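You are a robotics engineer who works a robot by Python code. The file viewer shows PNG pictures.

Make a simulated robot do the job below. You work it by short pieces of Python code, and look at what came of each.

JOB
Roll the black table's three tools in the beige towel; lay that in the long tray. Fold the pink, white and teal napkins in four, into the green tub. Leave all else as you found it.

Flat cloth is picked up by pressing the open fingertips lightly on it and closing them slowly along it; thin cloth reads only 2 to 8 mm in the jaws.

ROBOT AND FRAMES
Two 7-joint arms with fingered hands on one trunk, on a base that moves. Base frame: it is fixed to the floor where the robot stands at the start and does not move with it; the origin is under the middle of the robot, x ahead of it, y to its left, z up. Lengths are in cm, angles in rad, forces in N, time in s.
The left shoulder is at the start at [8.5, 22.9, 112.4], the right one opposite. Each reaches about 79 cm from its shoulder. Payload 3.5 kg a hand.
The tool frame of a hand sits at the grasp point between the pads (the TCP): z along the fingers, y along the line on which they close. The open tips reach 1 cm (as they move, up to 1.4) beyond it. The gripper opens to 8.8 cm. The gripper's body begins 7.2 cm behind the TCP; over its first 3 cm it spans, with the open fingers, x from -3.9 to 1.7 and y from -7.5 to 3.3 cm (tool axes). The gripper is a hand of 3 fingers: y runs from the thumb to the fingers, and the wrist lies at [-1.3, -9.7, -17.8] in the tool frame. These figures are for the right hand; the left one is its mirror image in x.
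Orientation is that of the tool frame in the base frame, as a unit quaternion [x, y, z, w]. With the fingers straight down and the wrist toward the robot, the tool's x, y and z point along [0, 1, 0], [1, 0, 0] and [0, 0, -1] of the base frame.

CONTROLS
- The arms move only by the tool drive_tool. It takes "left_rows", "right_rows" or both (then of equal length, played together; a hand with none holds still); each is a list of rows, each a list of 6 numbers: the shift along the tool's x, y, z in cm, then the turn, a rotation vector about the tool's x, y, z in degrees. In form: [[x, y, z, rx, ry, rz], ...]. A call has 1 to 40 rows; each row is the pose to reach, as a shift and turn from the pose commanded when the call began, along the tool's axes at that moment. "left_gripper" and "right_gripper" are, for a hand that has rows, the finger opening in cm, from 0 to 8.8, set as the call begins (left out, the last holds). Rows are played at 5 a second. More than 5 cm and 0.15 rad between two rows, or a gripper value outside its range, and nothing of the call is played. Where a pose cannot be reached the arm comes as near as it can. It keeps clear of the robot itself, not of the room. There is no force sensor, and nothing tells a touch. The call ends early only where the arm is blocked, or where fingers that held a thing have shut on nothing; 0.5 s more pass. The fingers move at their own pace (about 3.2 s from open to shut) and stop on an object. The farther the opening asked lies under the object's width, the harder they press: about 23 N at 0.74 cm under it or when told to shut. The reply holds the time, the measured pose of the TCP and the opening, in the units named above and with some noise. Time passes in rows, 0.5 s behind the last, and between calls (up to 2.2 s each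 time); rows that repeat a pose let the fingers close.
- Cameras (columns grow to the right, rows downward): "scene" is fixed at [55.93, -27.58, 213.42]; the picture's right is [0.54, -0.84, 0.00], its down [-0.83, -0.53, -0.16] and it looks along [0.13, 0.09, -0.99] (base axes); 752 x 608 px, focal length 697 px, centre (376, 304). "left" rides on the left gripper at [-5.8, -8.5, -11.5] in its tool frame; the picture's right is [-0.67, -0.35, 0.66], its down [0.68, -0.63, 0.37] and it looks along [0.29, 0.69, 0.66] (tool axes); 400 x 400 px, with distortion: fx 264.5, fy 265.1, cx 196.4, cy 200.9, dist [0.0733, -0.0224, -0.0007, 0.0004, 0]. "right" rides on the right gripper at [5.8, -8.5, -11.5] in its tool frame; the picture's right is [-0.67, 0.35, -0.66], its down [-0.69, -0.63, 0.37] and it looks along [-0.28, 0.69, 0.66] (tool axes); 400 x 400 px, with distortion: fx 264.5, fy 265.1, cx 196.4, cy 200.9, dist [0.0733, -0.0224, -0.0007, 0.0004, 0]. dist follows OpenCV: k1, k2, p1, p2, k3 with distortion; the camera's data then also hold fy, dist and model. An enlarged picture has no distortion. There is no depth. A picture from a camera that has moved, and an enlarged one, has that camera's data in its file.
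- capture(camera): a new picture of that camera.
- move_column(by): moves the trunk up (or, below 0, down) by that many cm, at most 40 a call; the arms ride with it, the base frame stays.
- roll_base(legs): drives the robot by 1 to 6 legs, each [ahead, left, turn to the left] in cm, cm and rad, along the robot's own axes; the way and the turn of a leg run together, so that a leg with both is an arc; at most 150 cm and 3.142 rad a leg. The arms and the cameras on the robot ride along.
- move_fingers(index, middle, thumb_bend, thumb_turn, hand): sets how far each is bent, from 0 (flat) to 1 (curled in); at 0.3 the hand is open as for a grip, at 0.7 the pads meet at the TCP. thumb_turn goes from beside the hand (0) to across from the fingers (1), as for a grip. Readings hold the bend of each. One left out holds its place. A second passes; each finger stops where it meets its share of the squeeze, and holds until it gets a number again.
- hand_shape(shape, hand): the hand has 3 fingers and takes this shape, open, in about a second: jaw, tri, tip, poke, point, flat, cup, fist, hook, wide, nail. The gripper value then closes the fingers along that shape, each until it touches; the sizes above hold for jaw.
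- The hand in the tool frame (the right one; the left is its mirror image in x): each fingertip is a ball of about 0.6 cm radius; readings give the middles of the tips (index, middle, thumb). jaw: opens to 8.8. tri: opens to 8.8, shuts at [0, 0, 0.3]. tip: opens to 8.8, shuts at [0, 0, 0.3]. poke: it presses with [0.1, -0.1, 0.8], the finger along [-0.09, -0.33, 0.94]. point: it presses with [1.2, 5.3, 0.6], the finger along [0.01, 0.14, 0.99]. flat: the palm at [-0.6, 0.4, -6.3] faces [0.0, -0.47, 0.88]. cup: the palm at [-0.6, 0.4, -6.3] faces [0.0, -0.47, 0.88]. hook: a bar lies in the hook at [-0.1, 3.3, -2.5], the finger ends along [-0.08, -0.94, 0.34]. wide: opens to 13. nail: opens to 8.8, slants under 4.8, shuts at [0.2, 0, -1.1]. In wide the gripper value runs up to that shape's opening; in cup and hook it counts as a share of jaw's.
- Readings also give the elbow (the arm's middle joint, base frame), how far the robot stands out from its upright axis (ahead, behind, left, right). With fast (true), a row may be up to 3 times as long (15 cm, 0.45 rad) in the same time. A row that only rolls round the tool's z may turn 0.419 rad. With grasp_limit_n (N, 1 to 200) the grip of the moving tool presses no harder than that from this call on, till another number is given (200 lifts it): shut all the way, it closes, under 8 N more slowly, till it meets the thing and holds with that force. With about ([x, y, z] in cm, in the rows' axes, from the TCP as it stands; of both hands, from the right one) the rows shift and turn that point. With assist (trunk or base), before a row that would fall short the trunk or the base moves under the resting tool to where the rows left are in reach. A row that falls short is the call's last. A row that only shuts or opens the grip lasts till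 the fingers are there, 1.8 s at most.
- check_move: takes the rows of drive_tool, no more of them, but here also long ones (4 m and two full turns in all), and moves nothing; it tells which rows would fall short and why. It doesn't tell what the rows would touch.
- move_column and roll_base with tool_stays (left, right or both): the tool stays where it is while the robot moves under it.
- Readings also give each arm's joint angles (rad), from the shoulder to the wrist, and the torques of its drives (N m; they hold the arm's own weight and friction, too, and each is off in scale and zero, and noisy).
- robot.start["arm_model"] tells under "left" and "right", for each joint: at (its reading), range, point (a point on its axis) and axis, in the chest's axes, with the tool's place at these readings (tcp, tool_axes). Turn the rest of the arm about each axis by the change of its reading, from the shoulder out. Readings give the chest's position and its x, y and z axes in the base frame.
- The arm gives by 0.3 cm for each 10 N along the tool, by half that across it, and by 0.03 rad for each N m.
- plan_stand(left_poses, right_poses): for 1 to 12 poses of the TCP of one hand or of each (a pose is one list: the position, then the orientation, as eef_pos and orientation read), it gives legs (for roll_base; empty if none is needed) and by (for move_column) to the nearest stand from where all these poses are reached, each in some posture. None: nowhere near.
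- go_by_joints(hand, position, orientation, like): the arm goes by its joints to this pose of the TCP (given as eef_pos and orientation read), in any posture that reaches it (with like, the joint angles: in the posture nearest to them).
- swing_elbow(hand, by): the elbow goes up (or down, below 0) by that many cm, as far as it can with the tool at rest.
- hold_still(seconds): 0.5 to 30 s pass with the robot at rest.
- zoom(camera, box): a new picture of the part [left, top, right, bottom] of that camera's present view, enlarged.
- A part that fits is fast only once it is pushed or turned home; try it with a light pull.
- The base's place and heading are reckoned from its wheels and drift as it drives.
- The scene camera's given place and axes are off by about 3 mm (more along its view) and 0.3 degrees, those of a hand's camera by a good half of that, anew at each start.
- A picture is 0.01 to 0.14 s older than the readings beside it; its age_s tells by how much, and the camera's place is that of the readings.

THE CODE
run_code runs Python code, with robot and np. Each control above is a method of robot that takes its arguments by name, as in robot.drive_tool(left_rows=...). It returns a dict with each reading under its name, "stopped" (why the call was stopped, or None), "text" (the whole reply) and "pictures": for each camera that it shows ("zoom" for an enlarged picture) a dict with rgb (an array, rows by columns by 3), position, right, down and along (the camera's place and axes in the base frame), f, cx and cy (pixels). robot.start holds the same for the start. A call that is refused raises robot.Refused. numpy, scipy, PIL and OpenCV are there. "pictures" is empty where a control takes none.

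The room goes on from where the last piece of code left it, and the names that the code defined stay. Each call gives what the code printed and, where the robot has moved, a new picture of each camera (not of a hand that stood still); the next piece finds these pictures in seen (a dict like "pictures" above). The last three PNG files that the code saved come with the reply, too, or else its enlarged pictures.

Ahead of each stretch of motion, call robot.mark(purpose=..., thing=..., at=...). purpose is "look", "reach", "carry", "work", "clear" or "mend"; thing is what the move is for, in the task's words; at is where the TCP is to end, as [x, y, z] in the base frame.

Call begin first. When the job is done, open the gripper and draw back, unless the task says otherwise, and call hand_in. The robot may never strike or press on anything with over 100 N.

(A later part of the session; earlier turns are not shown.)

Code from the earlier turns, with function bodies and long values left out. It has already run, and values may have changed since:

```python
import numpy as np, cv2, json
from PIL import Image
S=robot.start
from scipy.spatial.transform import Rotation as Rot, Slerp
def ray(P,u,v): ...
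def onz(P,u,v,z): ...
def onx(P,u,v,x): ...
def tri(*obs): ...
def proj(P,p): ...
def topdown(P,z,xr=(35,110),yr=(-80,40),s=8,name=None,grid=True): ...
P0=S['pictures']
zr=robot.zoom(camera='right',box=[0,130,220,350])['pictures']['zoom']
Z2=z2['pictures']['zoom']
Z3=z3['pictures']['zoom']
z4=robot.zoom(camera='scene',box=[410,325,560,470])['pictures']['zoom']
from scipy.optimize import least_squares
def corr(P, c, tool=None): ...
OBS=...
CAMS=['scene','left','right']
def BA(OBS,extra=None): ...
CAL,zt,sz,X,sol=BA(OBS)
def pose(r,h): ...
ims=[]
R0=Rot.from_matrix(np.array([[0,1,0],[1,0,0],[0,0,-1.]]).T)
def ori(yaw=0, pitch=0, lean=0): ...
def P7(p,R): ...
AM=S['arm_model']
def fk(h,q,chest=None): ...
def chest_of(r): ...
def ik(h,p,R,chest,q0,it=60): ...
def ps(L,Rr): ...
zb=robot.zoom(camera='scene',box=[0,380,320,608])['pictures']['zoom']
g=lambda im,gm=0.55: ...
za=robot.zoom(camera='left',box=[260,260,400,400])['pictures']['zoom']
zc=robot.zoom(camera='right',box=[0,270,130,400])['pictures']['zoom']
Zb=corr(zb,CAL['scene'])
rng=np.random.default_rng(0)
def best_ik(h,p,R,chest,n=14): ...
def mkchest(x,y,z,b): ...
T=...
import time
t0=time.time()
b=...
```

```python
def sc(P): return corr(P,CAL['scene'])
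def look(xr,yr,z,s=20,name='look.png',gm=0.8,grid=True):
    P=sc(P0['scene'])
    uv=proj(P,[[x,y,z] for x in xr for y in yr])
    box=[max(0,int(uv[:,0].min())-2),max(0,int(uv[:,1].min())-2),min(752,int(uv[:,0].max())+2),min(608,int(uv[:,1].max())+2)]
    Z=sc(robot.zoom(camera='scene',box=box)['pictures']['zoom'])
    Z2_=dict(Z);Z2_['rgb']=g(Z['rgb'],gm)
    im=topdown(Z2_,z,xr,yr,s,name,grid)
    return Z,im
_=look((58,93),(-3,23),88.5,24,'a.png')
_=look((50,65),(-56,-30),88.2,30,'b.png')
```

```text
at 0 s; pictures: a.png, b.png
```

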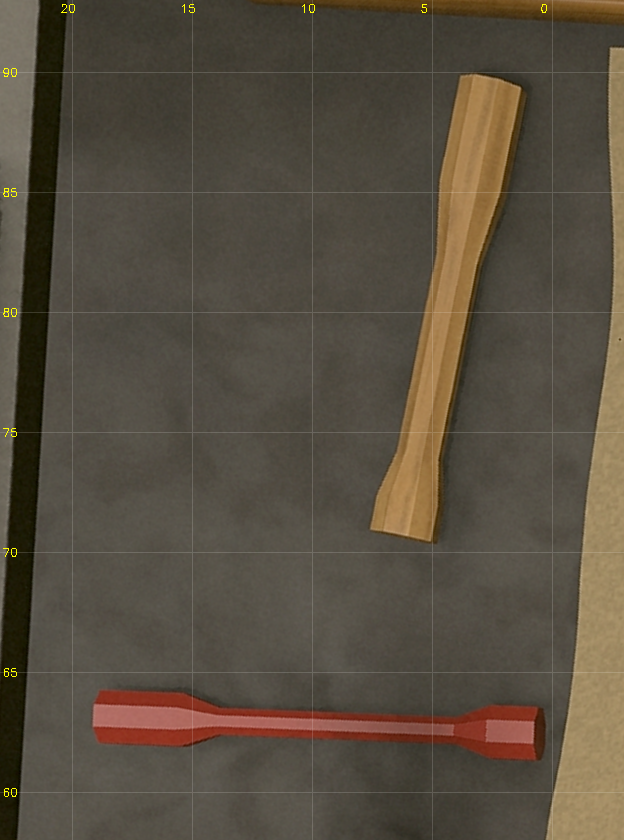

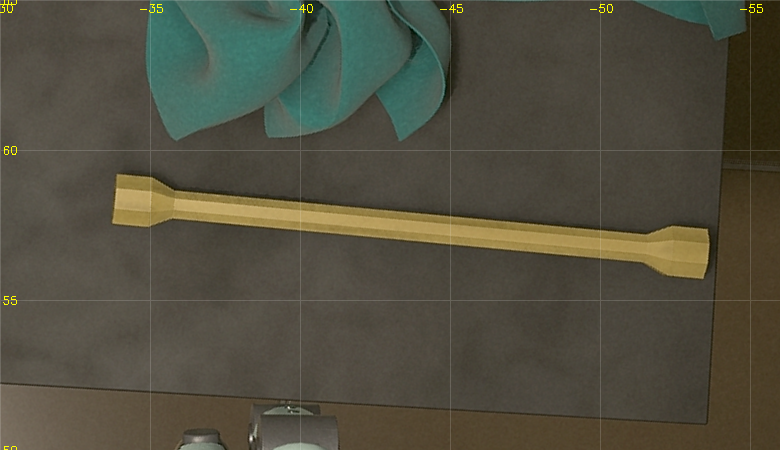

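```python
from scipy.interpolate import PchipInterpolator
CMD={};LAST={'r':S};LOG=[]
def sync(r,hands=('left','right')):
    LAST['r']=r
    for h in hands: CMD[h]=pose(r,h)
sync(S)
def ypl(R):
    return (R*R0.inv()).as_euler('ZYX',degrees=True).round(1)
def show(r):
    print('t',r['time_s'],'stopped',r['stopped'])
    for h in ('left','right'):
        p,R=pose(r,h);print(' ',h,p,ypl(R),'w',r[h+'_gripper_width'],'elbow',r[h+'_elbow'],'q',np.round(r[h+'_joint angles'],2))
def rows_for(h,poses,start=None):
    p0,Q0=start or CMD[h]
    return [[float(a) for a in np.r_[Q0.inv().apply(np.array(p)-p0),np.degrees((Q0.inv()*R).as_rotvec())]] for p,R in poses]
def plan(W,step=4.0,rstep=0.125,ease=True,nmin=1,start=None):
    # W: {hand:[(p,R),...]} same count for both hands -> smooth sampled poses
    hs=list(W);K={h:[(start or CMD)[h]]+[(np.array(p,float),R) for p,R in W[h]] for h in hs};m=len(K[hs[0]])
    seg=[max(max(np.linalg.norm(K[h][i+1][0]-K[h][i][0])/step,(K[h][i].__getitem__(1).inv()*K[h][i+1][1]).magnitude()/rstep) for h in hs)+1e-3 for i in range(m-1)]
    s=np.r_[0,np.cumsum(seg)];ss=np.linspace(0,s[-1],400);D={}
    for h in hs:
        pp=PchipInterpolator(s,np.array([k[0] for k in K[h]]));sl=Slerp(s,Rot.concatenate([k[1] for k in K[h]]));D[h]=(pp,sl)
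    d=np.max([np.maximum(np.linalg.norm(np.diff(D[h][0](ss),axis=0),axis=1)/step,(D[h][1](ss[:-1]).inv()*D[h][1](ss[1:])).magnitude()/rstep) for h in hs],0)+1e-7
    c=np.r_[0,np.cumsum(d)];L=c[-1]
    n=max(nmin,int(np.ceil(L+(1.4 if ease and L>1.5 else 0))))
    w=np.ones(n)
    if ease and n>=4: w[0]=0.55;w[-1]=0.35;w[-2]=0.75
    t=np.cumsum(w)/w.sum()*L;sk=np.clip(np.interp(t,c,ss),0,s[-1])
    return {h:[(D[h][0](x),D[h][1](x)) for x in sk] for h in hs}
def play(PP,grip=None,check=False,**kw):
    hs=list(PP);n=len(PP[hs[0]])
    assert n<=40,n
    a={h+'_rows':rows_for(h,PP[h]) for h in hs}
    if check:
        print(n,'rows;',robot.check_move(**a)['text']);return
    for h,v in (grip or {}).items(): a[h+'_gripper']=float(v)
    r=robot.drive_tool(**a,**kw);LAST['r']=r;LOG.append(r)
    for h in hs:
        p,R=pose(r,h);pt,Rt=PP[h][-1]
        if r['stopped'] or np.linalg.norm(p-pt)>1.5: CMD[h]=(p,R);print('!!',h,'off by',p-pt,r['text'][:400])
        else: CMD[h]=(np.array(pt),Rt)
    return r
def go(W,grip=None,step=4.0,rstep=0.125,check=False,nmin=1,ease=True,**kw):
    return play(plan(W,step,rstep,ease,nmin),grip,check,**kw)
def hold(hs,grip,n=1,**kw): return play({h:[CMD[h]]*n for h in hs},grip,**kw)
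robot.mark(purpose='reach',thing='the three tools on the black table',at=[80.3,4.3,88.8])
r=robot.roll_base(legs=[[20,-14.0,-0.055]]);print(r['text'])
r=robot.move_column(by=10);print(r['text']);sync(r)
```

```text
time_s: 2.4
left_eef_pos: [67.36, -13.93, 140.68]
left_orientation: [0.727, 0.687, -0.001, -0.002]
left_gripper_width: 8.76
left_shape: jaw
left_bend: [0.3, 0.3, 0.3, 0.97]
left_fingertips: [[-0.45, 4.91, 0.17], [0.85, 5.01, 0.35], [-0.07, -5.07, 0.12]]
left_joint angles: [2.733, 0.555, -1.344, 0.609, 2.615, -2.429, 1.597]
left_joint torques: [10.24, 4.0, 1.33, -1.96, -0.23, -0.01, 0.14]
left_elbow: [45.3, 3.2, 137.4]
right_eef_pos: [64.87, -50.75, 143.59]
right_orientation: [0.727, 0.687, -0.001, -0.001]
right_gripper_width: 8.76
right_shape: jaw
right_bend: [0.3, 0.3, 0.3, 0.97]
right_fingertips: [[0.51, 4.91, 0.23], [-0.9, 4.91, 0.32], [-0.06, -5.0, 0.08]]
right_joint angles: [2.697, 1.016, -1.258, 0.501, 2.571, -2.681, 1.194]
right_joint torques: [9.61, -0.86, 2.03, 1.38, 0.03, 0.1, 0.11]
right_elbow: [40.8, -49.2, 136.6]
trunk travel left (down, up): [-17.7, 27.8]
robot x, y, heading: [19.08, -14.83, -0.055]
stands out: [55.0, 25.0, 29.0, 41.0]
chest position: [22.61, -15.13, 109.67]
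chest axes: [[0.977, -0.0537, -0.2062], [0.0551, 0.9985, 0.0013], [0.2058, -0.0126, 0.9785]]
time_s: 4.3
left_eef_pos: [67.52, -13.84, 150.64]
left_orientation: [0.725, 0.689, 0.001, 0.0]
left_gripper_width: 8.76
left_shape: jaw
left_bend: [0.3, 0.3, 0.3, 0.97]
left_fingertips: [[-0.45, 4.91, 0.17], [0.85, 5.01, 0.35], [-0.07, -5.07, 0.12]]
left_joint angles: [2.592, 0.325, -1.159, 0.166, 2.313, -2.367, 1.299]
left_joint torques: [9.96, 4.99, 0.35, -1.42, -0.24, 0.14, -0.06]
left_elbow: [41.5, -2.7, 146.5]
right_eef_pos: [62.14, -50.61, 155.57]
right_orientation: [0.727, 0.686, 0.013, 0.014]
right_gripper_width: 8.76
right_shape: jaw
right_bend: [0.3, 0.3, 0.3, 0.97]
right_fingertips: [[0.51, 4.91, 0.23], [-0.9, 4.91, 0.32], [-0.06, -5.0, 0.08]]
right_joint angles: [2.608, 0.871, -1.204, 0.234, 2.356, -2.543, 0.934]
right_joint torques: [9.69, -0.23, 1.25, 4.03, 0.35, 0.09, 0.46]
right_elbow: [37.3, -45.2, 148.8]
trunk travel left (down, up): [-27.6, 17.8]
robot x, y, heading: [19.07, -14.82, -0.055]
stands out: [55.0, 25.0, 30.0, 40.0]
chest position: [19.07, -14.93, 120.06]
chest axes: [[0.9945, -0.0547, -0.089], [0.055, 0.9985, 0.0013], [0.0888, -0.0061, 0.996]]
the right hand was carried 2.6 cm aside
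at 4 s; pictures: scene, right, left
```

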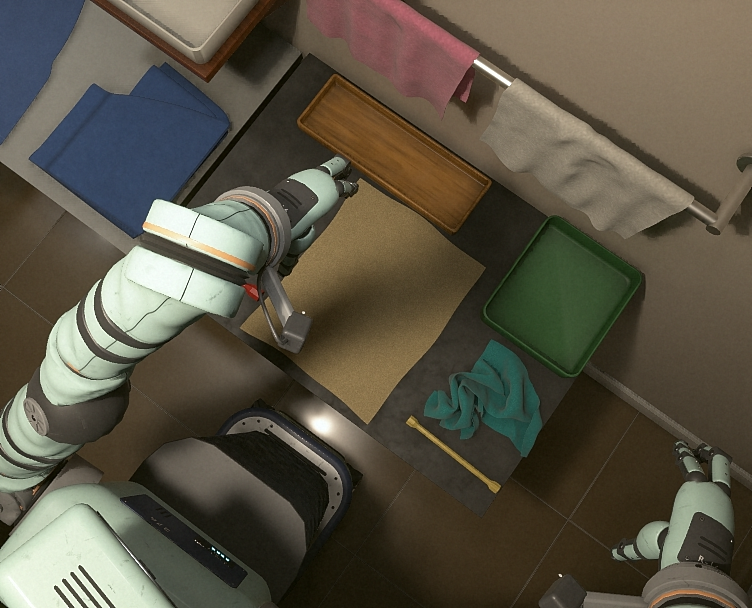

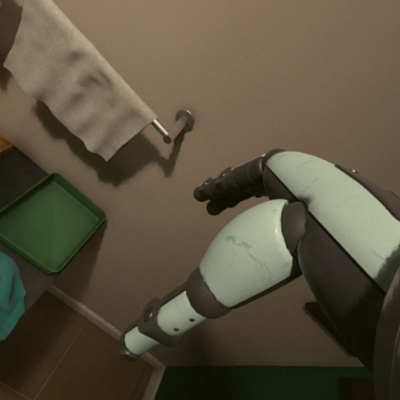

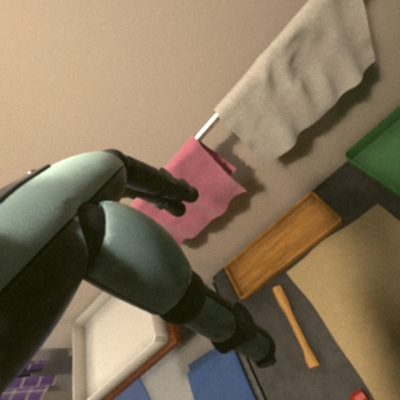

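```python
ch=chest_of(r)
def sim(h,poses,q=None,ch=None):
    ch=ch or chest_of(LAST['r']);q=np.array(LAST['r'][h+'_joint angles'] if q is None else q);rg=np.array(AM[h]['range']);worst=9;we=0
    for p,R in poses:
        q,e,pts=ik(h,p,R,ch,q);worst=min(worst,np.min(np.minimum(q-rg[:,0],rg[:,1]-q)));we=max(we,e)
    print(h,'q',q.round(2),'margin %.2f err %.2f'%(worst,we),'elbow',pts[3].round(0),'wrist',pts[5].round(0),'reach %.1f'%np.linalg.norm(pts[5]-pts[1]));return q
for yaw,lean in ((-101,12),(-101,0),(79,0)):
    W={'left':[((72,0,120),ori(yaw/2,0,lean/2)),((79.5,4.5,98),ori(yaw,0,lean)),((79.5,4.5,88.7),ori(yaw,0,lean))],
       'right':[((58,-46,120),ori(-4)),((57.4,-43.7,98),ori(-5.2)),((57.4,-43.7,88.4),ori(-5.2))]}
    PP=plan(W);play(PP,check=True);sim('left',PP['left']);sim('right',PP['right'])
```

```text
20 rows; every row is in reach
left fingertips at the last pose, as now bent (base frame): [[77.9, -0.2, 88.5], [79.2, -0.6, 88.7], [80.3, 9.4, 88.7]]
right fingertips at the last pose, as now bent (base frame): [[62.2, -43.5, 88.4], [62.1, -44.9, 88.3], [52.3, -43.1, 88.5]]
left q [ 2.94  2.54  2.41  0.06  2.83 -2.83  2.97] margin 0.03 err 101.65 elbow [ 23.  35. 111.] wrist [ 20.  63. 102.] reach 58.9
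right q [ 1.01  1.41 -1.46  2.32  0.77 -1.23  1.94] margin 0.05 err 0.02 elbow [ 35. -67. 119.] wrist [ 48. -44. 106.] reach 28.9
20 rows; every row is in reach
left fingertips at the last pose, as now bent (base frame): [[77.8, -0.2, 88.6], [79.2, -0.6, 88.5], [80.2, 9.4, 88.7]]
right fingertips at the last pose, as now bent (base frame): [[62.2, -43.5, 88.4], [62.1, -44.9, 88.3], [52.3, -43.1, 88.5]]
left q [ 2.94  2.54  2.34  0.06  2.83 -2.83  2.97] margin 0.03 err 101.15 elbow [ 23.  35. 111.] wrist [ 20.  62. 102.] reach 58.9
right q [ 1.01  1.41 -1.46  2.32  0.77 -1.23  1.94] margin 0.05 err 0.02 elbow [ 35. -67. 119.] wrist [ 48. -44. 106.] reach 28.9
19 rows; every row is in reach
left fingertips at the last pose, as now bent (base frame): [[80.7, 9.2, 88.6], [79.4, 9.6, 88.5], [78.3, -0.4, 88.7]]
right fingertips at the last pose, as now bent (base frame): [[62.2, -43.5, 88.4], [62.1, -44.9, 88.3], [52.3, -43.1, 88.5]]
left q [ 1.43 -0.37 -1.6   0.06  1.88 -1.59  1.05] margin 0.03 err 47.66 elbow [ 46. -12. 110.] wrist [ 67. -28. 100.] reach 58.9
right q [ 1.01  1.41 -1.46  2.32  0.77 -1.23  1.94] margin 0.05 err 0.02 elbow [ 35. -67. 119.] wrist [ 48. -44. 106.] reach 28.9
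at 4 s; pictures: scene
```

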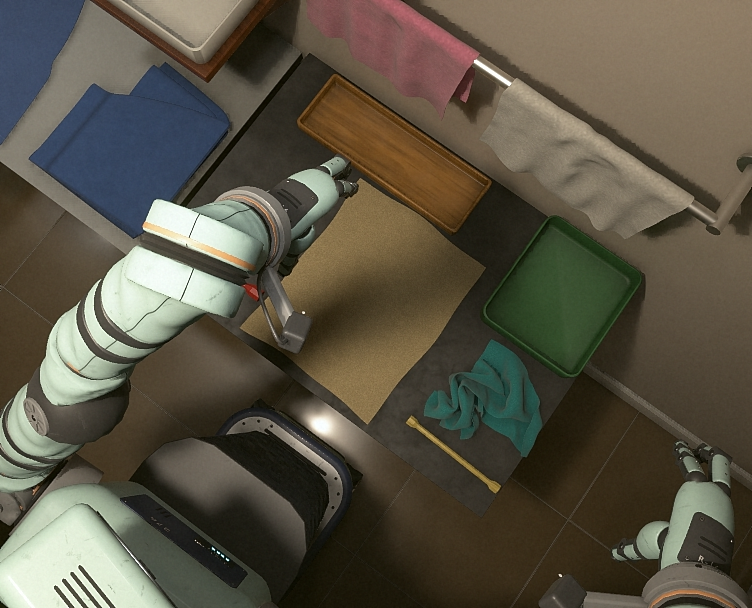

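```python
robot.mark(purpose='reach',thing='wooden tool (left hand) and yellow tool (right hand)',at=[79.8,4.4,88.7])
W={'left':[((70,-2,122),ori(-52,0,3)),((79.8,4.4,96),ori(-101,0,6))],
   'right':[((58.5,-46,122),ori(-4)),((57.4,-43.7,95.5),ori(-5.2))]}
r=go(W,grip={'left':4.4,'right':3.4},step=4.3);show(r);print(r['left_fingertips'],r['right_fingertips'],r['chest position'])
```

```text
t 9.0 stopped None
  left [79.62  4.41 96.17] [-101.3   -0.1    6. ] w 4.26 elbow [52.5, 18.6, 110.6] q [ 1.09  0.63 -0.4   0.89  2.13 -1.98 -0.84]
  right [ 57.26 -43.62  95.72] [-5.3 -0.2  0. ] w 3.33 elbow [32.7, -67.4, 121.9] q [ 0.98  1.53 -1.17  2.44  1.07 -1.35  1.84]
[[-0.54, 2.7, 0.23], [0.87, 2.74, 0.38], [0.01, -2.75, 0.25]] [[0.49, 2.22, 0.28], [-0.86, 2.21, 0.24], [0.0, -2.33, 0.31]] [18.98, -14.82, 120.05]
at 9 s; pictures: scene, right, left
```

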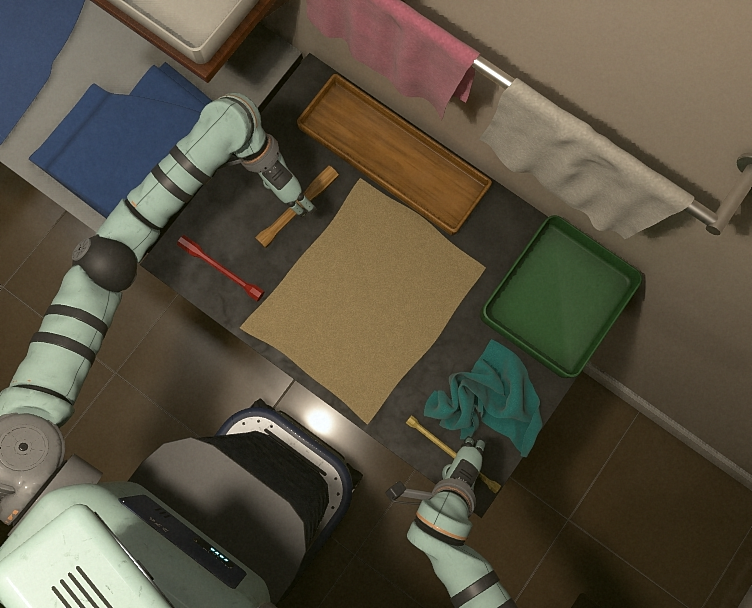

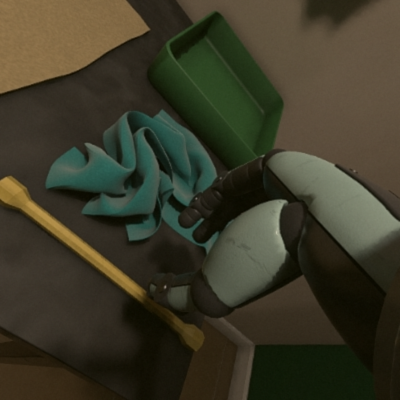

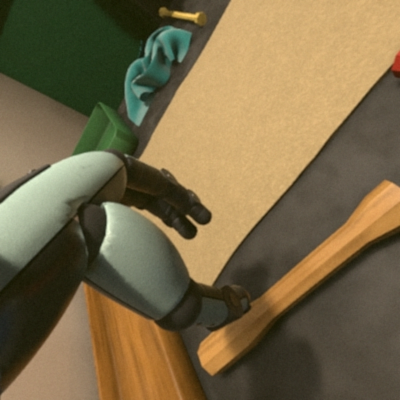

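```python
P1=dict(seen)
def big(P,k=2.5,gm=0.75):
    Q=dict(P);Q['rgb']=g(cv2.resize(P['rgb'],None,fx=k,fy=k,interpolation=cv2.INTER_CUBIC),gm)
    Q['f']=P['f']*k;Q['cx']=(P['cx']+.5)*k-.5;Q['cy']=(P['cy']+.5)*k-.5
    if 'fy' in P:Q['fy']=P['fy']*k
    return Q
def mark_pts(P,pts,name,col=(255,0,0),rad=3):
    im=P['rgb'].copy()
    for i,(u,v) in enumerate(proj(P,pts)):
        if abs(u)<5000 and abs(v)<5000: cv2.circle(im,(int(round(u)),int(round(v))),rad,col,1);cv2.putText(im,str(i),(int(u)+4,int(v)-4),0,0.4,col,1)
    if name: Image.fromarray(im).save(name)
    return im
pts=[[89.4,-31.2,87.27],[78.6,-38.87,87.25],[58.35,-33.85,88.2],[56.55,-53.5,88.2],[70.7,6.2,88.5],[89.6,2.5,88.5],[60.35,-35.85,88.2],[60.35,-43.3,88.2],[62.45,0.5,88.5]]
BR=big(P1['right']);BL=big(P1['left'])
mark_pts(corr(BR,CAL['right']),pts,'r.png');mark_pts(corr(BL,CAL['left']),pts,'l.png');
```

```text
at 9 s; pictures: r.png, l.png
```

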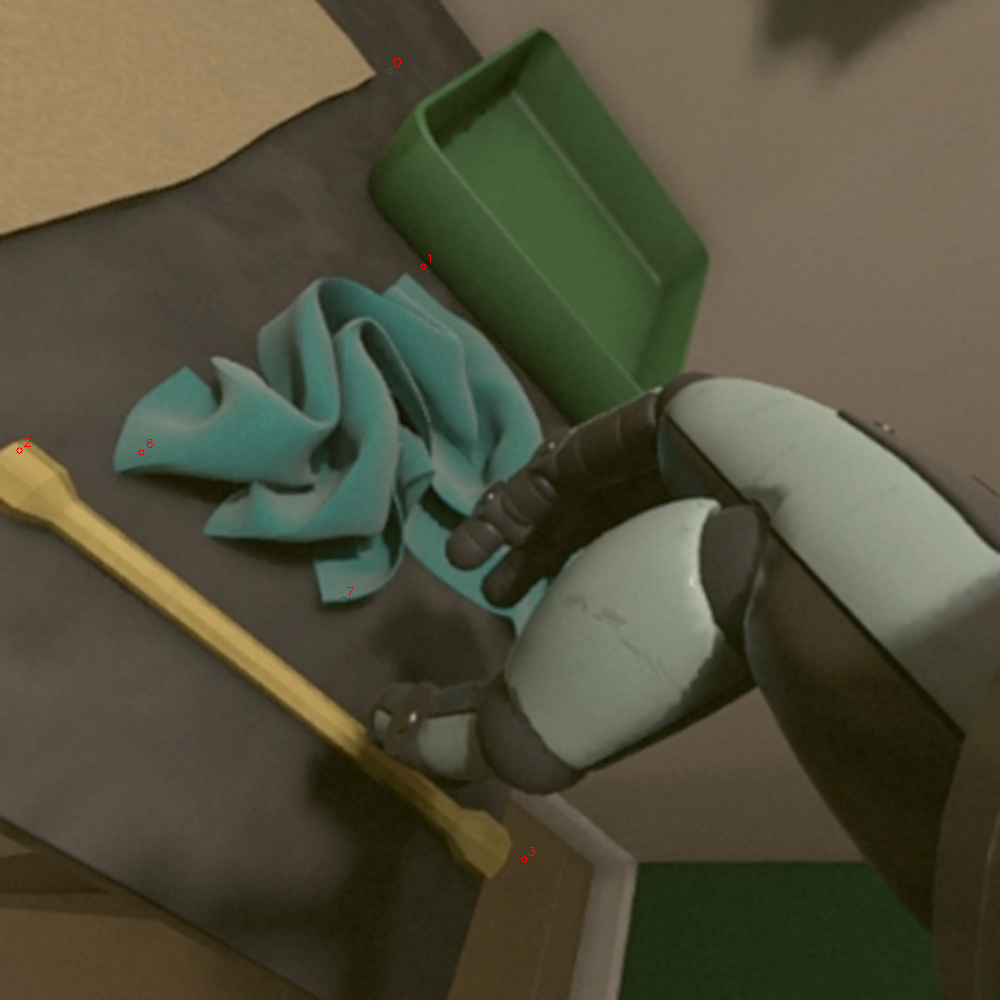

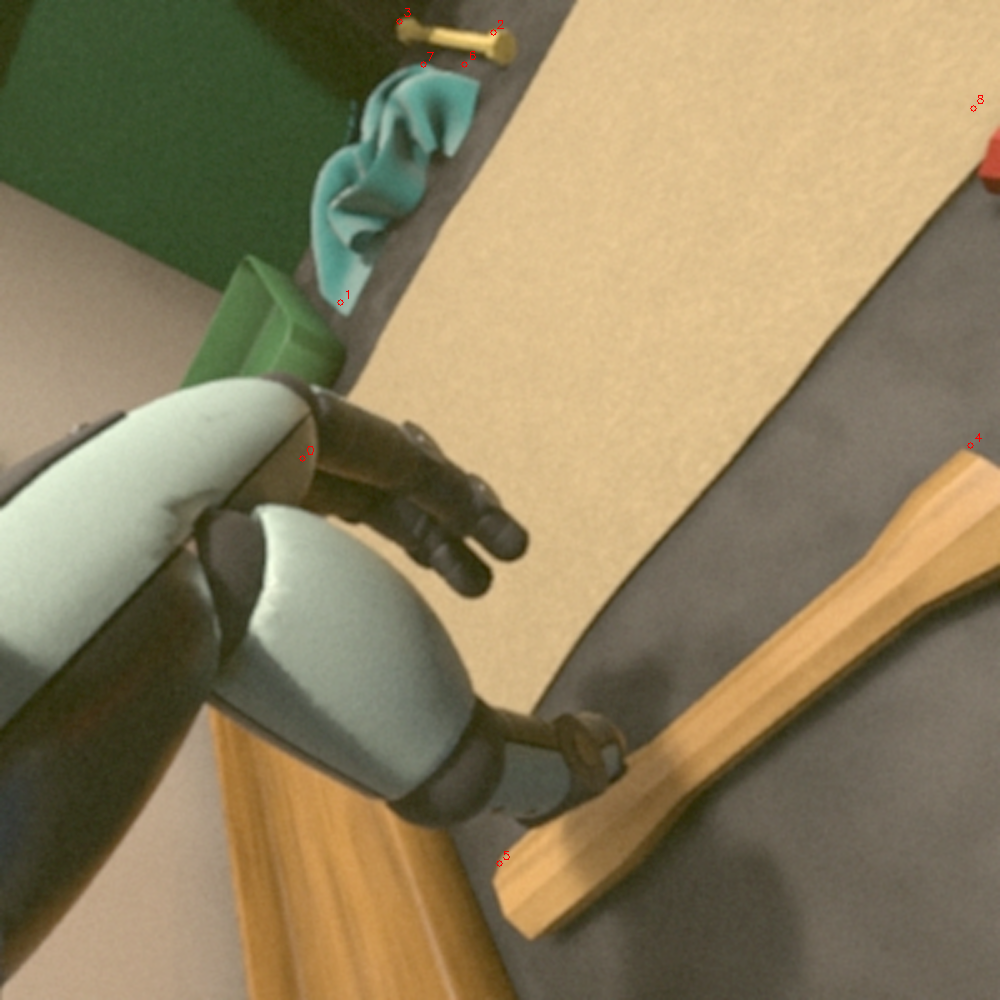

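```python
Z4=z4['pictures']['zoom']
def drift(P,d):
    Rz=Rot.from_euler('z',d[2]).as_matrix();c=np.array([19,-15,0.]);Q=dict(P)
    Q['position']=Rz@(np.array(P['position'])-c)+c+np.array([d[0],d[1],0])
    for k in ('right','down','along'):Q[k]=Rz@np.array(P[k])
    return Q
OB=[(pl,[(c,P,u,v,1,1.2) for c,P,u,v in o]) for pl,o in OBS]   # (cam,P,u,v,old?,sigma)
OB[0][1].append(('right',BR,376,74,0,2))
OB[4][1].extend([('right',BR,406,273,0,2),('left',BL,346,315,0,2),('scene',Z4,403,59,1,2)])
OB+=[(0,[('scene',Z4,121,381,1,2),('right',BR,115,470,0,2),('left',BL,479,81,0,2),('right',zr,107,263,1,1.2)]),
     (0,[('scene',Z4,185,418,1,2),('right',BR,206,534,0,2)]),
     (0,[('scene',Z4,272,478,1,2),('right',BR,323,603,0,2),('right',zr,156,297,1,1.2)]),
     (0,[('scene',Z4,166,274,1,2),('right',BR,188,367,0,2),('left',BL,450,156,0,2.5)]),
     (0,[('scene',Z4,55,396,1,4),('left',BL,502,47,0,2.5)])]
def BA2(OB,x0=None,extra=None):
    X0=[tri(*[(P,u,v) for c,P,u,v,_,_ in o])[0] for _,o in OB]
    def res(x):
        C={c:x[6*i:6*i+6] for i,c in enumerate(CAMS)};zt=x[18];d=x[19:22];X=x[22:].reshape(-1,3);r=[];cache={}
        def cam(c,P,old):
            k=(id(P),old)
            if k not in cache:
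                Q=corr(P,C[c]);cache[k]=drift(Q,d) if old else Q
            return cache[k]
        for (pl,o),p in zip(OB,X):
            for c,P,u,v,old,sg in o: r+=list((proj(cam(c,P,old),p)[0]-[u,v])/sg)
            if pl: r.append((p[2]-zt)/0.1)
        for c in CAMS:
            s=1 if c=='scene' else 0.6
            r+=list(C[c][:3]/(np.array([.3,.3,.5])*s))+list(C[c][3:]/(0.0052*s))
        r+=list(d/np.array([1,1,.015]))
        if extra: r+=extra(cam,zt)
        return np.array(r)
    sol=least_squares(res,np.r_[np.zeros(18),87,0,0,0,np.ravel(X0)],loss='soft_l1',f_scale=2,x_scale=np.r_[([1]*3+[.01]*3)*3,1,1,1,.01,np.ones(3*len(OB))])
    cov=np.linalg.inv(sol.jac.T@sol.jac)
    return {c:sol.x[6*i:6*i+6] for i,c in enumerate(CAMS)},sol.x[18],np.sqrt(cov[18,18]),sol.x[19:22],sol.x[22:].reshape(-1,3),sol
CAL,zt,sz,DR,X,sol=BA2(OB)
print(CAL,zt,sz,DR,np.sqrt(np.mean(sol.fun**2)));print(X)
def sc(P): return drift(corr(P,CAL['scene']),DR)
def hc(P,h): return corr(P,CAL[h])
a=topdown(sc(Z3),zt,(55,95),(-35,15),14);b=topdown(hc(BL,'left'),zt,(55,95),(-35,15),14)
e=cv2.Canny(cv2.GaussianBlur(a,(0,0),1.5),20,40)
a=topdown(sc(Z3),zt,(55,95),(-35,15),14,grid=False);e=cv2.Canny(cv2.GaussianBlur(a,(0,0),1.5),20,40);b[e>0]=(255,0,0)
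Image.fromarray(b).save('ov.png')
ims=[]
for h in ('right','left'):
    p,R=pose(r,h);T=p+R.apply(r[h+'_fingertips']);u,v=proj(sc(P0['scene']),p)[0]
    Z=robot.zoom(camera='scene',box=[int(u-50),int(v-50),int(u+50),int(v+50)])['pictures']['zoom'];im=g(Z['rgb'],.7)
    for u,v in proj(sc(Z),T): cv2.circle(im,(int(u),int(v)),int(Z['f']*0.6/118),(0,255,0),1)
    ims.append(im)
Image.fromarray(np.hstack(ims)).save('tips.png')
```

```text
Traceback (most recent call last):
  File "code16", line 2, in <module>
    Z4=z4['pictures']['zoom']
       ~~^^^^^^^^^^^^
KeyError: 'pictures'
at 9 s; pictures: none, as the robot has not moved
```

```python
Z4=z4
OB=[(pl,[(c,P,u,v,1,1.2) for c,P,u,v in o]) for pl,o in OBS]   # (cam,P,u,v,old?,sigma)
def drift(P,d):
    Rz=Rot.from_euler('z',d[2]).as_matrix();c=np.array([19,-15,0.]);Q=dict(P)
    Q['position']=Rz@(np.array(P['position'])-c)+c+np.array([d[0],d[1],0])
    for k in ('right','down','along'):Q[k]=Rz@np.array(P[k])
    return Q
OB[0][1].append(('right',BR,376,74,0,2))
OB[4][1].extend([('right',BR,406,273,0,2),('left',BL,346,315,0,2),('scene',Z4,403,59,1,2)])
OB+=[(0,[('scene',Z4,121,381,1,2),('right',BR,115,470,0,2),('left',BL,479,81,0,2),('right',zr,107,263,1,1.2)]),
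     (0,[('scene',Z4,185,418,1,2),('right',BR,206,534,0,2)]),
     (0,[('scene',Z4,272,478,1,2),('right',BR,323,603,0,2),('right',zr,156,297,1,1.2)]),
     (0,[('scene',Z4,166,274,1,2),('right',BR,188,367,0,2),('left',BL,450,156,0,2.5)]),
     (0,[('scene',Z4,55,396,1,4),('left',BL,502,47,0,2.5)])]
def BA2(OB,x0=None,extra=None):
    X0=[tri(*[(P,u,v) for c,P,u,v,_,_ in o])[0] for _,o in OB]
    def res(x):
        C={c:x[6*i:6*i+6] for i,c in enumerate(CAMS)};zt=x[18];d=x[19:22];X=x[22:].reshape(-1,3);r=[];cache={}
        def cam(c,P,old):
            k=(id(P),old)
            if k not in cache:
                Q=corr(P,C[c]);cache[k]=drift(Q,d) if old else Q
            return cache[k]
        for (pl,o),p in zip(OB,X):
            for c,P,u,v,old,sg in o: r+=list((proj(cam(c,P,old),p)[0]-[u,v])/sg)
            if pl: r.append((p[2]-zt)/0.1)
        for c in CAMS:
            s=1 if c=='scene' else 0.6
            r+=list(C[c][:3]/(np.array([.3,.3,.5])*s))+list(C[c][3:]/(0.0052*s))
        r+=list(d/np.array([1,1,.015]))
        if extra: r+=extra(cam,zt)
        return np.array(r)
    sol=least_squares(res,np.r_[np.zeros(18),87,0,0,0,np.ravel(X0)],loss='soft_l1',f_scale=2,x_scale=np.r_[([1]*3+[.01]*3)*3,1,1,1,.01,np.ones(3*len(OB))])
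    cov=np.linalg.inv(sol.jac.T@sol.jac)
    return {c:sol.x[6*i:6*i+6] for i,c in enumerate(CAMS)},sol.x[18],np.sqrt(cov[18,18]),sol.x[19:22],sol.x[22:].reshape(-1,3),sol
CAL,zt,sz,DR,X,sol=BA2(OB)
print(CAL,zt,sz,DR,np.sqrt(np.mean(sol.fun**2)));print(X)
def sc(P): return drift(corr(P,CAL['scene']),DR)
def hc(P,h): return corr(P,CAL[h])
b=topdown(hc(BL,'left'),zt,(55,95),(-35,15),14)
a=topdown(sc(Z3),zt,(55,95),(-35,15),14,grid=False);e=cv2.Canny(cv2.GaussianBlur(a,(0,0),1.5),20,40);b[e>0]=(255,0,0)
Image.fromarray(b).save('ov.png')
ims=[]
for h in ('right','left'):
    p,R=pose(r,h);T=p+R.apply(r[h+'_fingertips']);u,v=proj(sc(P0['scene']),p)[0]
    Z=robot.zoom(camera='scene',box=[int(u-50),int(v-50),int(u+50),int(v+50)])['pictures']['zoom'];im=g(Z['rgb'],.7)
    for u,v in proj(sc(Z),T): cv2.circle(im,(int(u),int(v)),int(Z['f']*0.6/118),(0,255,0),1)
    ims.append(im)
Image.fromarray(np.hstack(ims)).save('tips.png')
```

```text
{'scene': array([ 0.104,  0.022, -0.318, -0.006,  0.009, -0.001]), 'left': array([ 0.113, -0.132,  0.232,  0.001, -0.001,  0.001]), 'right': array([ 0.121, -0.01 ,  0.078, -0.002, -0.   , -0.001])} 86.2232516725147 0.24650177613541052 [-0.39   0.355  0.005] 0.429307194803472
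[[ 89.835 -30.97   86.277]
 [ 53.709 -28.06   86.225]
 [ 91.668  -1.771  86.225]
 [ 55.604   1.143  86.221]
 [ 78.979 -38.778  86.168]
 [ 94.634 -49.136 135.944]
 [ 95.043 -44.214 119.612]
 [ 97.785 -20.425 136.612]
 [ 96.371 -13.266 118.053]
 [ 98.545 -15.221 122.677]
 [ 58.385 -34.424  87.178]
 [ 63.017  18.927  87.474]
 [ 62.54    1.448  86.396]
 [ 89.634   3.074  87.441]
 [ 70.888   6.655  87.802]
 [ 60.426 -35.808  86.573]
 [ 60.651 -39.019  86.121]
 [ 60.506 -43.338  87.178]
 [ 65.422 -35.055  86.241]
 [ 58.434 -33.771  87.051]]
at 9 s; pictures: ov.png, tips.png
```

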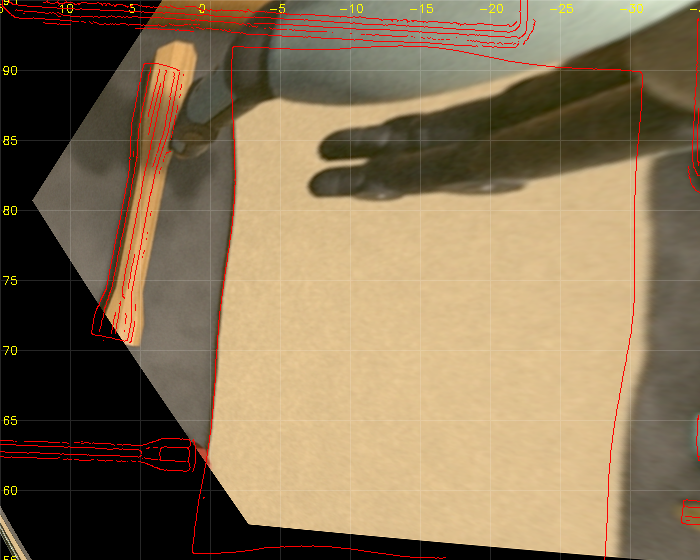

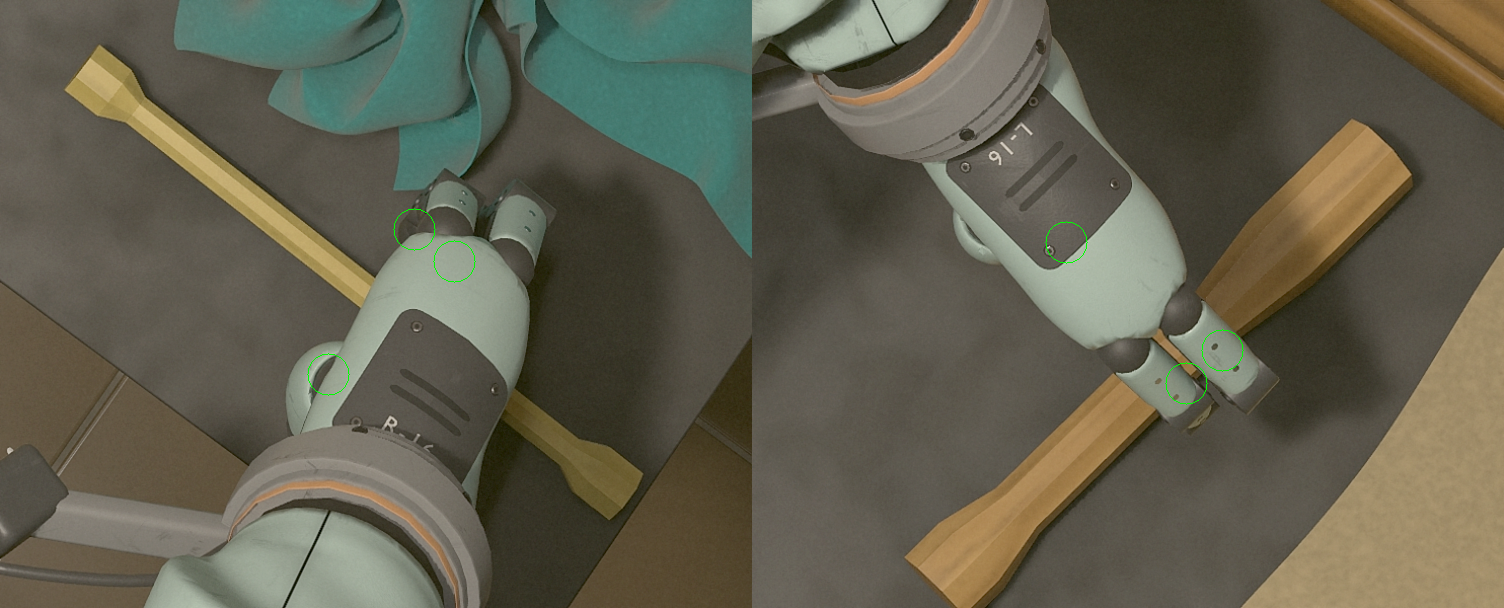

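```python
from scipy.spatial import cKDTree
def rays(P,uv):
    uv=np.array(uv,float).reshape(-1,2)
    if P.get('dist') is not None and np.any(P.get('dist',0)):
        K=np.array([[P['f'],0,P['cx']],[0,P.get('fy',P['f']),P['cy']],[0,0,1.]])
        xy=cv2.undistortPoints(uv[:,None,:],K,np.array(P['dist'],float))[:,0]
    else: xy=(uv-[P['cx'],P['cy']])/P['f']
    return xy[:,:1]*np.array(P['right'])+xy[:,1:]*np.array(P['down'])+np.array(P['along'])
def onzs(P,uv,z):
    d=rays(P,uv);o=np.array(P['position']);return o+d*((z-o[2])/d[:,2:3])
def towel_contour(P,seed):
    im=cv2.GaussianBlur(P['rgb'],(0,0),1.2).astype(float);c=np.median(im[seed[1]-8:seed[1]+8,seed[0]-8:seed[0]+8].reshape(-1,3),0)
    m=((im[...,1]>0.70*c[1])&((im[...,0]-im[...,2])>0.62*(c[0]-c[2]))&(im[...,1]/(im[...,0]+1)>0.9*c[1]/c[0])).astype(np.uint8)
    n,lab=cv2.connectedComponents(m);m=(lab==lab[seed[1],seed[0]]).astype(np.uint8)
    cs,_=cv2.findContours(m,cv2.RETR_EXTERNAL,cv2.CHAIN_APPROX_NONE);return max(cs,key=len)[:,0].astype(float)
cS=towel_contour(Z3,(430,400));cL=towel_contour(BL,(700,250));cR=towel_contour(BR,(120,90))
from scipy.ndimage import gaussian_filter1d
cS=gaussian_filter1d(cS,3,axis=0,mode='wrap')
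eL=cL[((cL[:,0]>570)&(cL[:,0]<960)&(cL[:,1]>170)&(cL[:,1]<660))|((cL[:,0]>365)&(cL[:,0]<570)&(cL[:,1]>10)&(cL[:,1]<365))][::45]
eR=cR[(cR[:,0]>10)&(cR[:,1]>8)][::45]
def extra(cam,zt):
    C=onzs(cam('scene',Z3,1),cS,zt)[:,:2];tr=cKDTree(C);out=[]
    for h,P,e in (('left',BL,eL),('right',BR,eR)):
        q=onzs(cam(h,P,0),e,zt)[:,:2];_,i=tr.query(q);t=C[(i+3)%len(C)]-C[i-3];t/=np.linalg.norm(t,axis=1)[:,None]
        d=q-C[i];out+=list((d[:,0]*t[:,1]-d[:,1]*t[:,0])/0.25)
    return out
CAL,zt,sz,DR,X,sol=BA2(OB,extra=extra)
print(CAL,zt,sz,DR,np.sqrt(np.mean(sol.fun**2)));print(X);print(sol.fun[-len(eL)-len(eR):]*.25)
im=BL['rgb'].copy()
for u,v in eL: cv2.circle(im,(int(u),int(v)),3,(255,0,0),1)
im2=BR['rgb'].copy()
for u,v in eR: cv2.circle(im2,(int(u),int(v)),3,(255,0,0),1)
Image.fromarray(np.hstack([im,im2])[:720]).save('e.png')
```

```text
{'scene': array([ 0.081,  0.019, -0.306, -0.006,  0.009, -0.001]), 'left': array([ 0.131, -0.202,  0.627,  0.001,  0.   ,  0.002]), 'right': array([ 0.152, -0.026, -0.027, -0.002, -0.001, -0.   ])} 86.48863678447857 0.20700747393133015 [-0.297  0.417  0.002] 0.5203011949707785
[[ 89.751 -30.945  86.481]
 [ 53.71  -28.006  86.485]
 [ 91.664  -1.87   86.486]
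 [ 55.78    1.122  86.495]
 [ 78.967 -38.754  86.259]
 [ 94.583 -49.166 136.029]
 [ 95.01  -44.249 119.7  ]
 [ 97.783 -20.495 136.717]
 [ 96.467 -13.302 117.994]
 [ 98.651 -15.257 122.582]
 [ 58.415 -34.393  87.141]
 [ 63.108  18.66   88.155]
 [ 62.622   1.366  86.93 ]
 [ 89.687   2.981  87.601]
 [ 70.945   6.534  88.219]
 [ 60.485 -35.765  86.442]
 [ 60.672 -38.99   86.082]
 [ 60.513 -43.32   87.172]
 [ 65.475 -35.009  86.169]
 [ 58.495 -33.757  86.876]]
[ 0.131  0.02   0.129  0.052  0.136  0.115  0.07   0.336  0.087  0.104  0.077  0.08   0.08   0.021  0.034  0.007  0.092  0.061  0.074  0.086  0.08
  0.034  0.031  0.115  0.066  0.078  0.047  0.085 -0.044]
at 9 s; pictures: e.png
```

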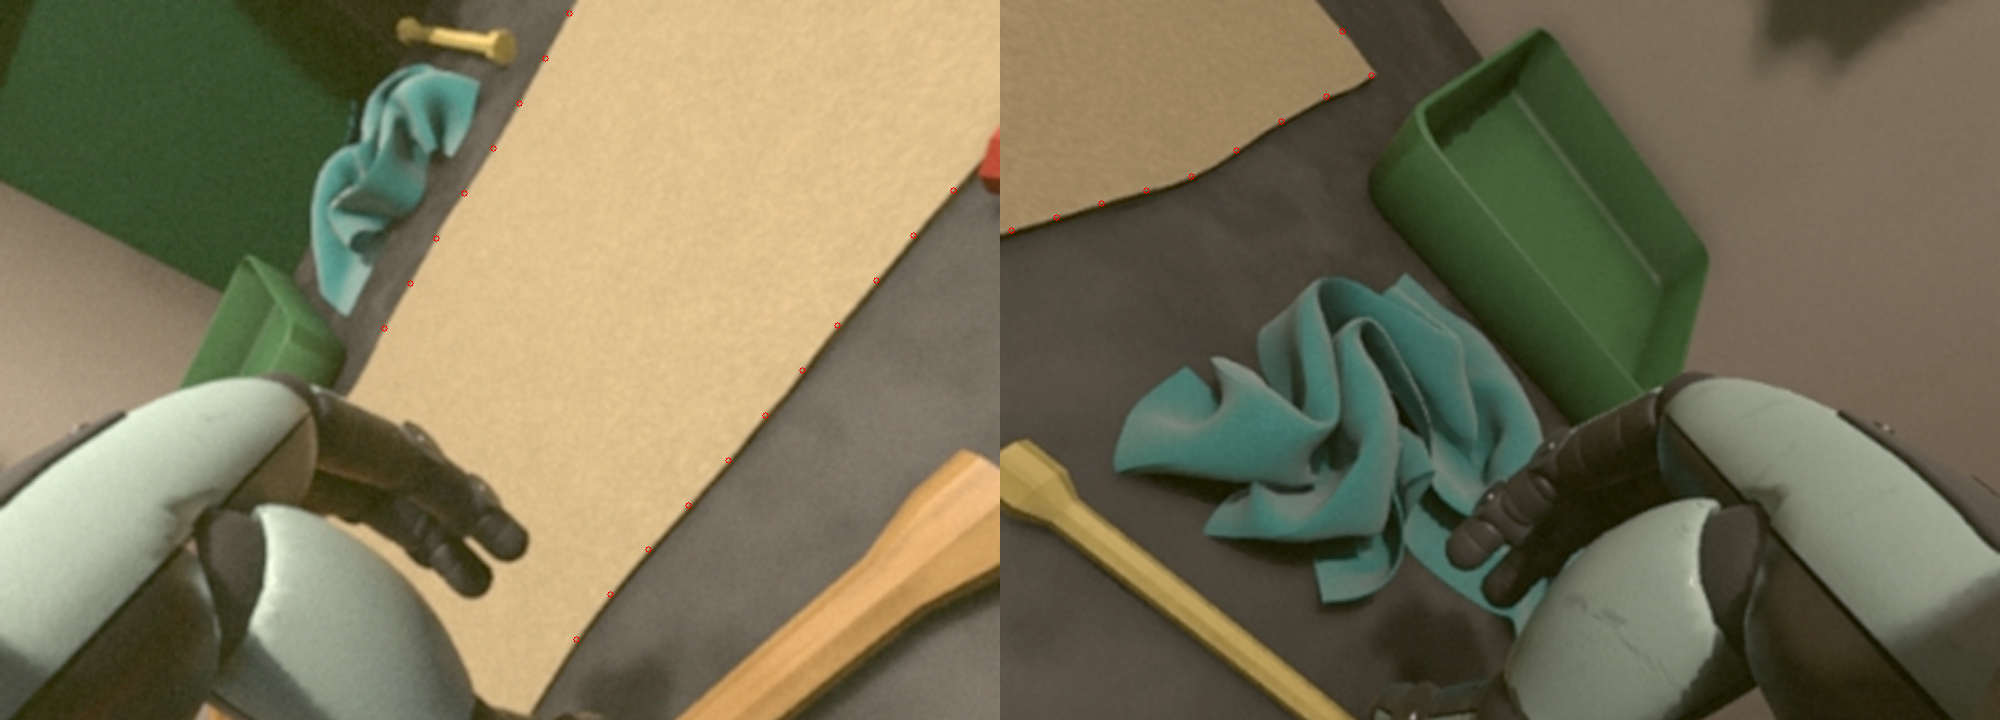

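```python
ZT=86.2
cl=robot.capture(camera='left');cr=robot.capture(camera='right');show(cr)
a=topdown(sc(Z3),87.45,(58,93),(-3,23),20);b=topdown(hc(big(cl['pictures']['left']),'left'),87.45,(58,93),(-3,23),20)
Image.fromarray(np.hstack([a,b])).save('a.png')
a=topdown(sc(Z2),87.0,(50,65),(-56,-30),25);b=topdown(hc(big(cr['pictures']['right']),'right'),87.0,(50,65),(-56,-30),25)
Image.fromarray(np.vstack([a,b])).save('b.png')
topdown(sc(Z3),86.45,(50,96),(-35,5),20,'c.png');
```

```text
Traceback (most recent call last):
  File "code19", line 3, in <module>
    cl=robot.capture(camera='left');cr=robot.capture(camera='right');show(cr)
                                                                     ~~~~^^^^
  File "code12", line 11, in show
    print('t',r['time_s'],'stopped',r['stopped'])
              ~^^^^^^^^^^
KeyError: 'time_s'
at 9 s; pictures: none, as the robot has not moved
```

```python
print(cl['pictures']['left']['position'],P1['left']['position'],cl['text'])
a=topdown(sc(Z3),87.45,(58,93),(-3,23),20);b=topdown(hc(big(cl['pictures']['left']),'left'),87.45,(58,93),(-3,23),20)
Image.fromarray(np.hstack([a,b])).save('a.png')
a=topdown(sc(Z2),87.0,(50,65),(-56,-30),25);b=topdown(hc(big(cr['pictures']['right']),'right'),87.0,(50,65),(-56,-30),25)
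Image.fromarray(np.vstack([a,b])).save('b.png')
topdown(sc(Z3),86.45,(50,96),(-35,5),20,'c.png');
```

```text
[ 74.43  14.13 106.99] [ 74.43  14.13 106.99] taken
at 9 s; pictures: a.png, b.png, c.png
```

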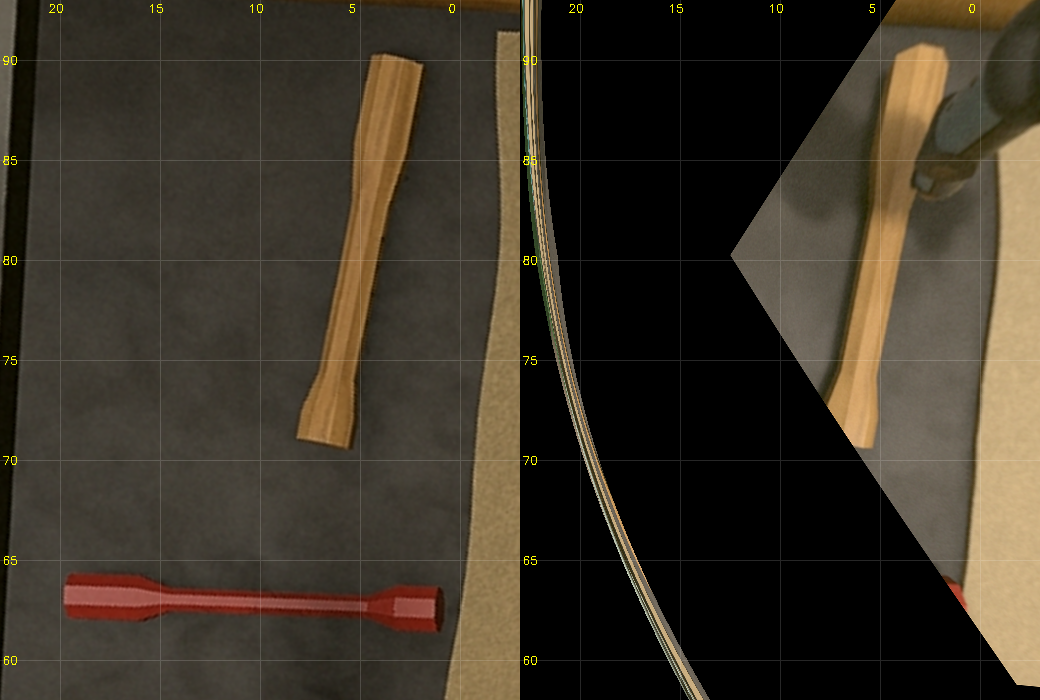

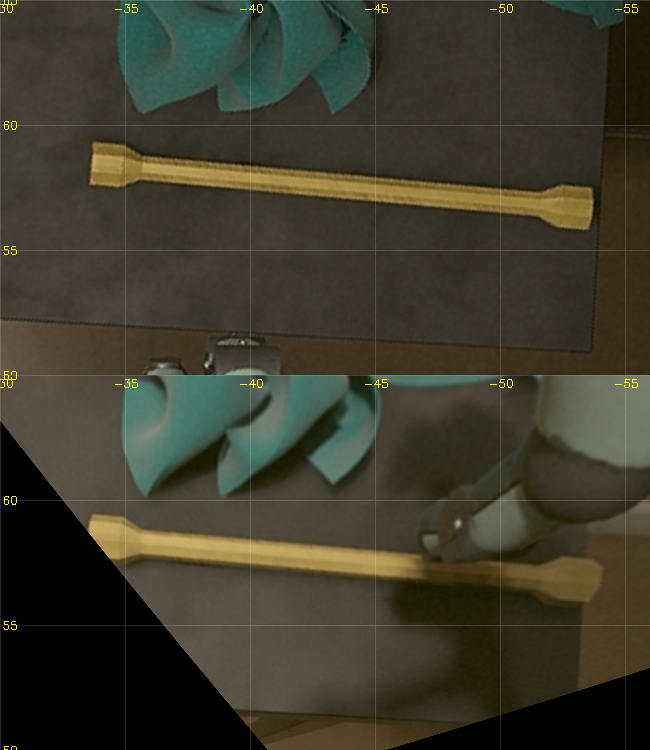

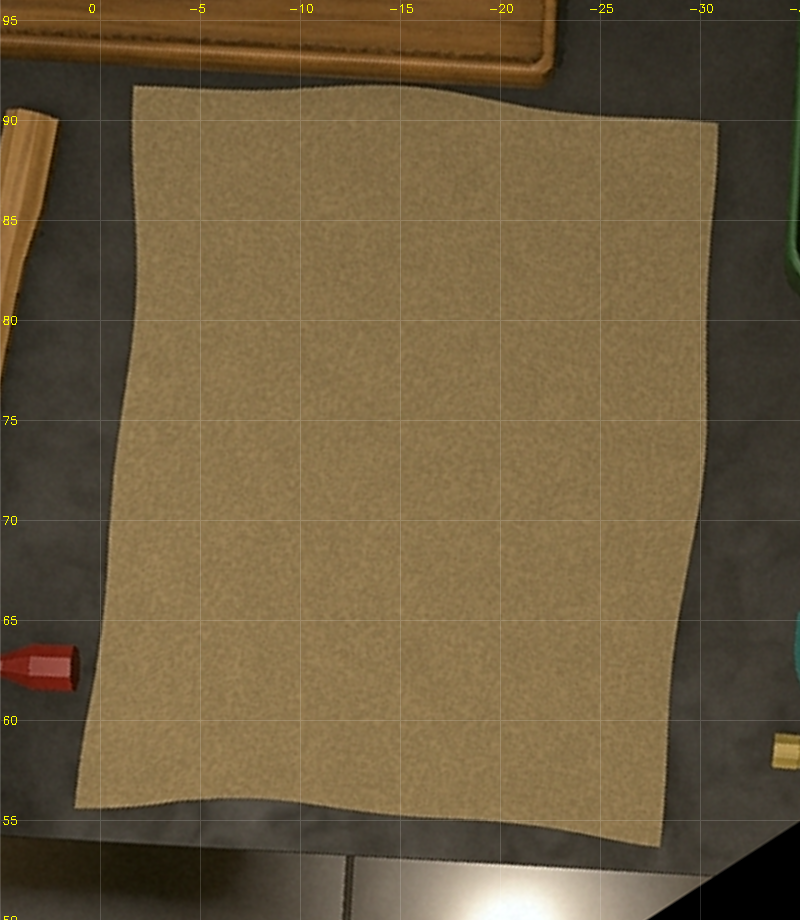

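```python
robot.mark(purpose='reach',thing='wooden tool (left hand) and yellow tool (right hand)',at=[80.3,4.9,87.75])
r=go({'left':[((80.3,4.9,87.75),ori(-101,0,3))],'right':[((57.6,-43.55,87.35),ori(-5.1))]},step=3);show(r)
r=hold(['left','right'],{'left':0,'right':0},grasp_limit_n=14);show(r);print(r['left_fingertips'],r['right_fingertips'])
```

```text
t 10.7 stopped None
  left [80.23  4.93 87.86] [-101.2    0.1    2.9] w 4.26 elbow [53.8, 14.0, 110.7] q [ 1.16  0.48 -0.4   0.44  1.98 -1.87 -1.18]
  right [ 57.52 -43.45  87.5 ] [-5.3 -0.1  0.1] w 3.33 elbow [33.8, -66.7, 116.1] q [ 0.8   1.37 -1.23  2.31  0.78 -1.29  1.87]
t 13.6 stopped None
  left [80.03  4.9  87.89] [-101.3   -0.1    3. ] w 1.22 elbow [53.7, 14.3, 110.4] q [ 1.15  0.49 -0.4   0.47  1.98 -1.87 -1.16]
  right [ 57.55 -43.43  87.84] [-5.3 -0.2  0.1] w 0.0 elbow [33.8, -66.8, 116.3] q [ 0.81  1.37 -1.23  2.31  0.79 -1.29  1.87]
[[-0.68, 0.84, 0.34], [1.0, 0.92, 0.28], [0.03, -1.6, 0.2]] [[0.45, 0.09, 0.32], [-0.94, 0.43, 0.15], [-0.09, -0.73, 0.23]]
at 14 s; pictures: scene, right, left
```

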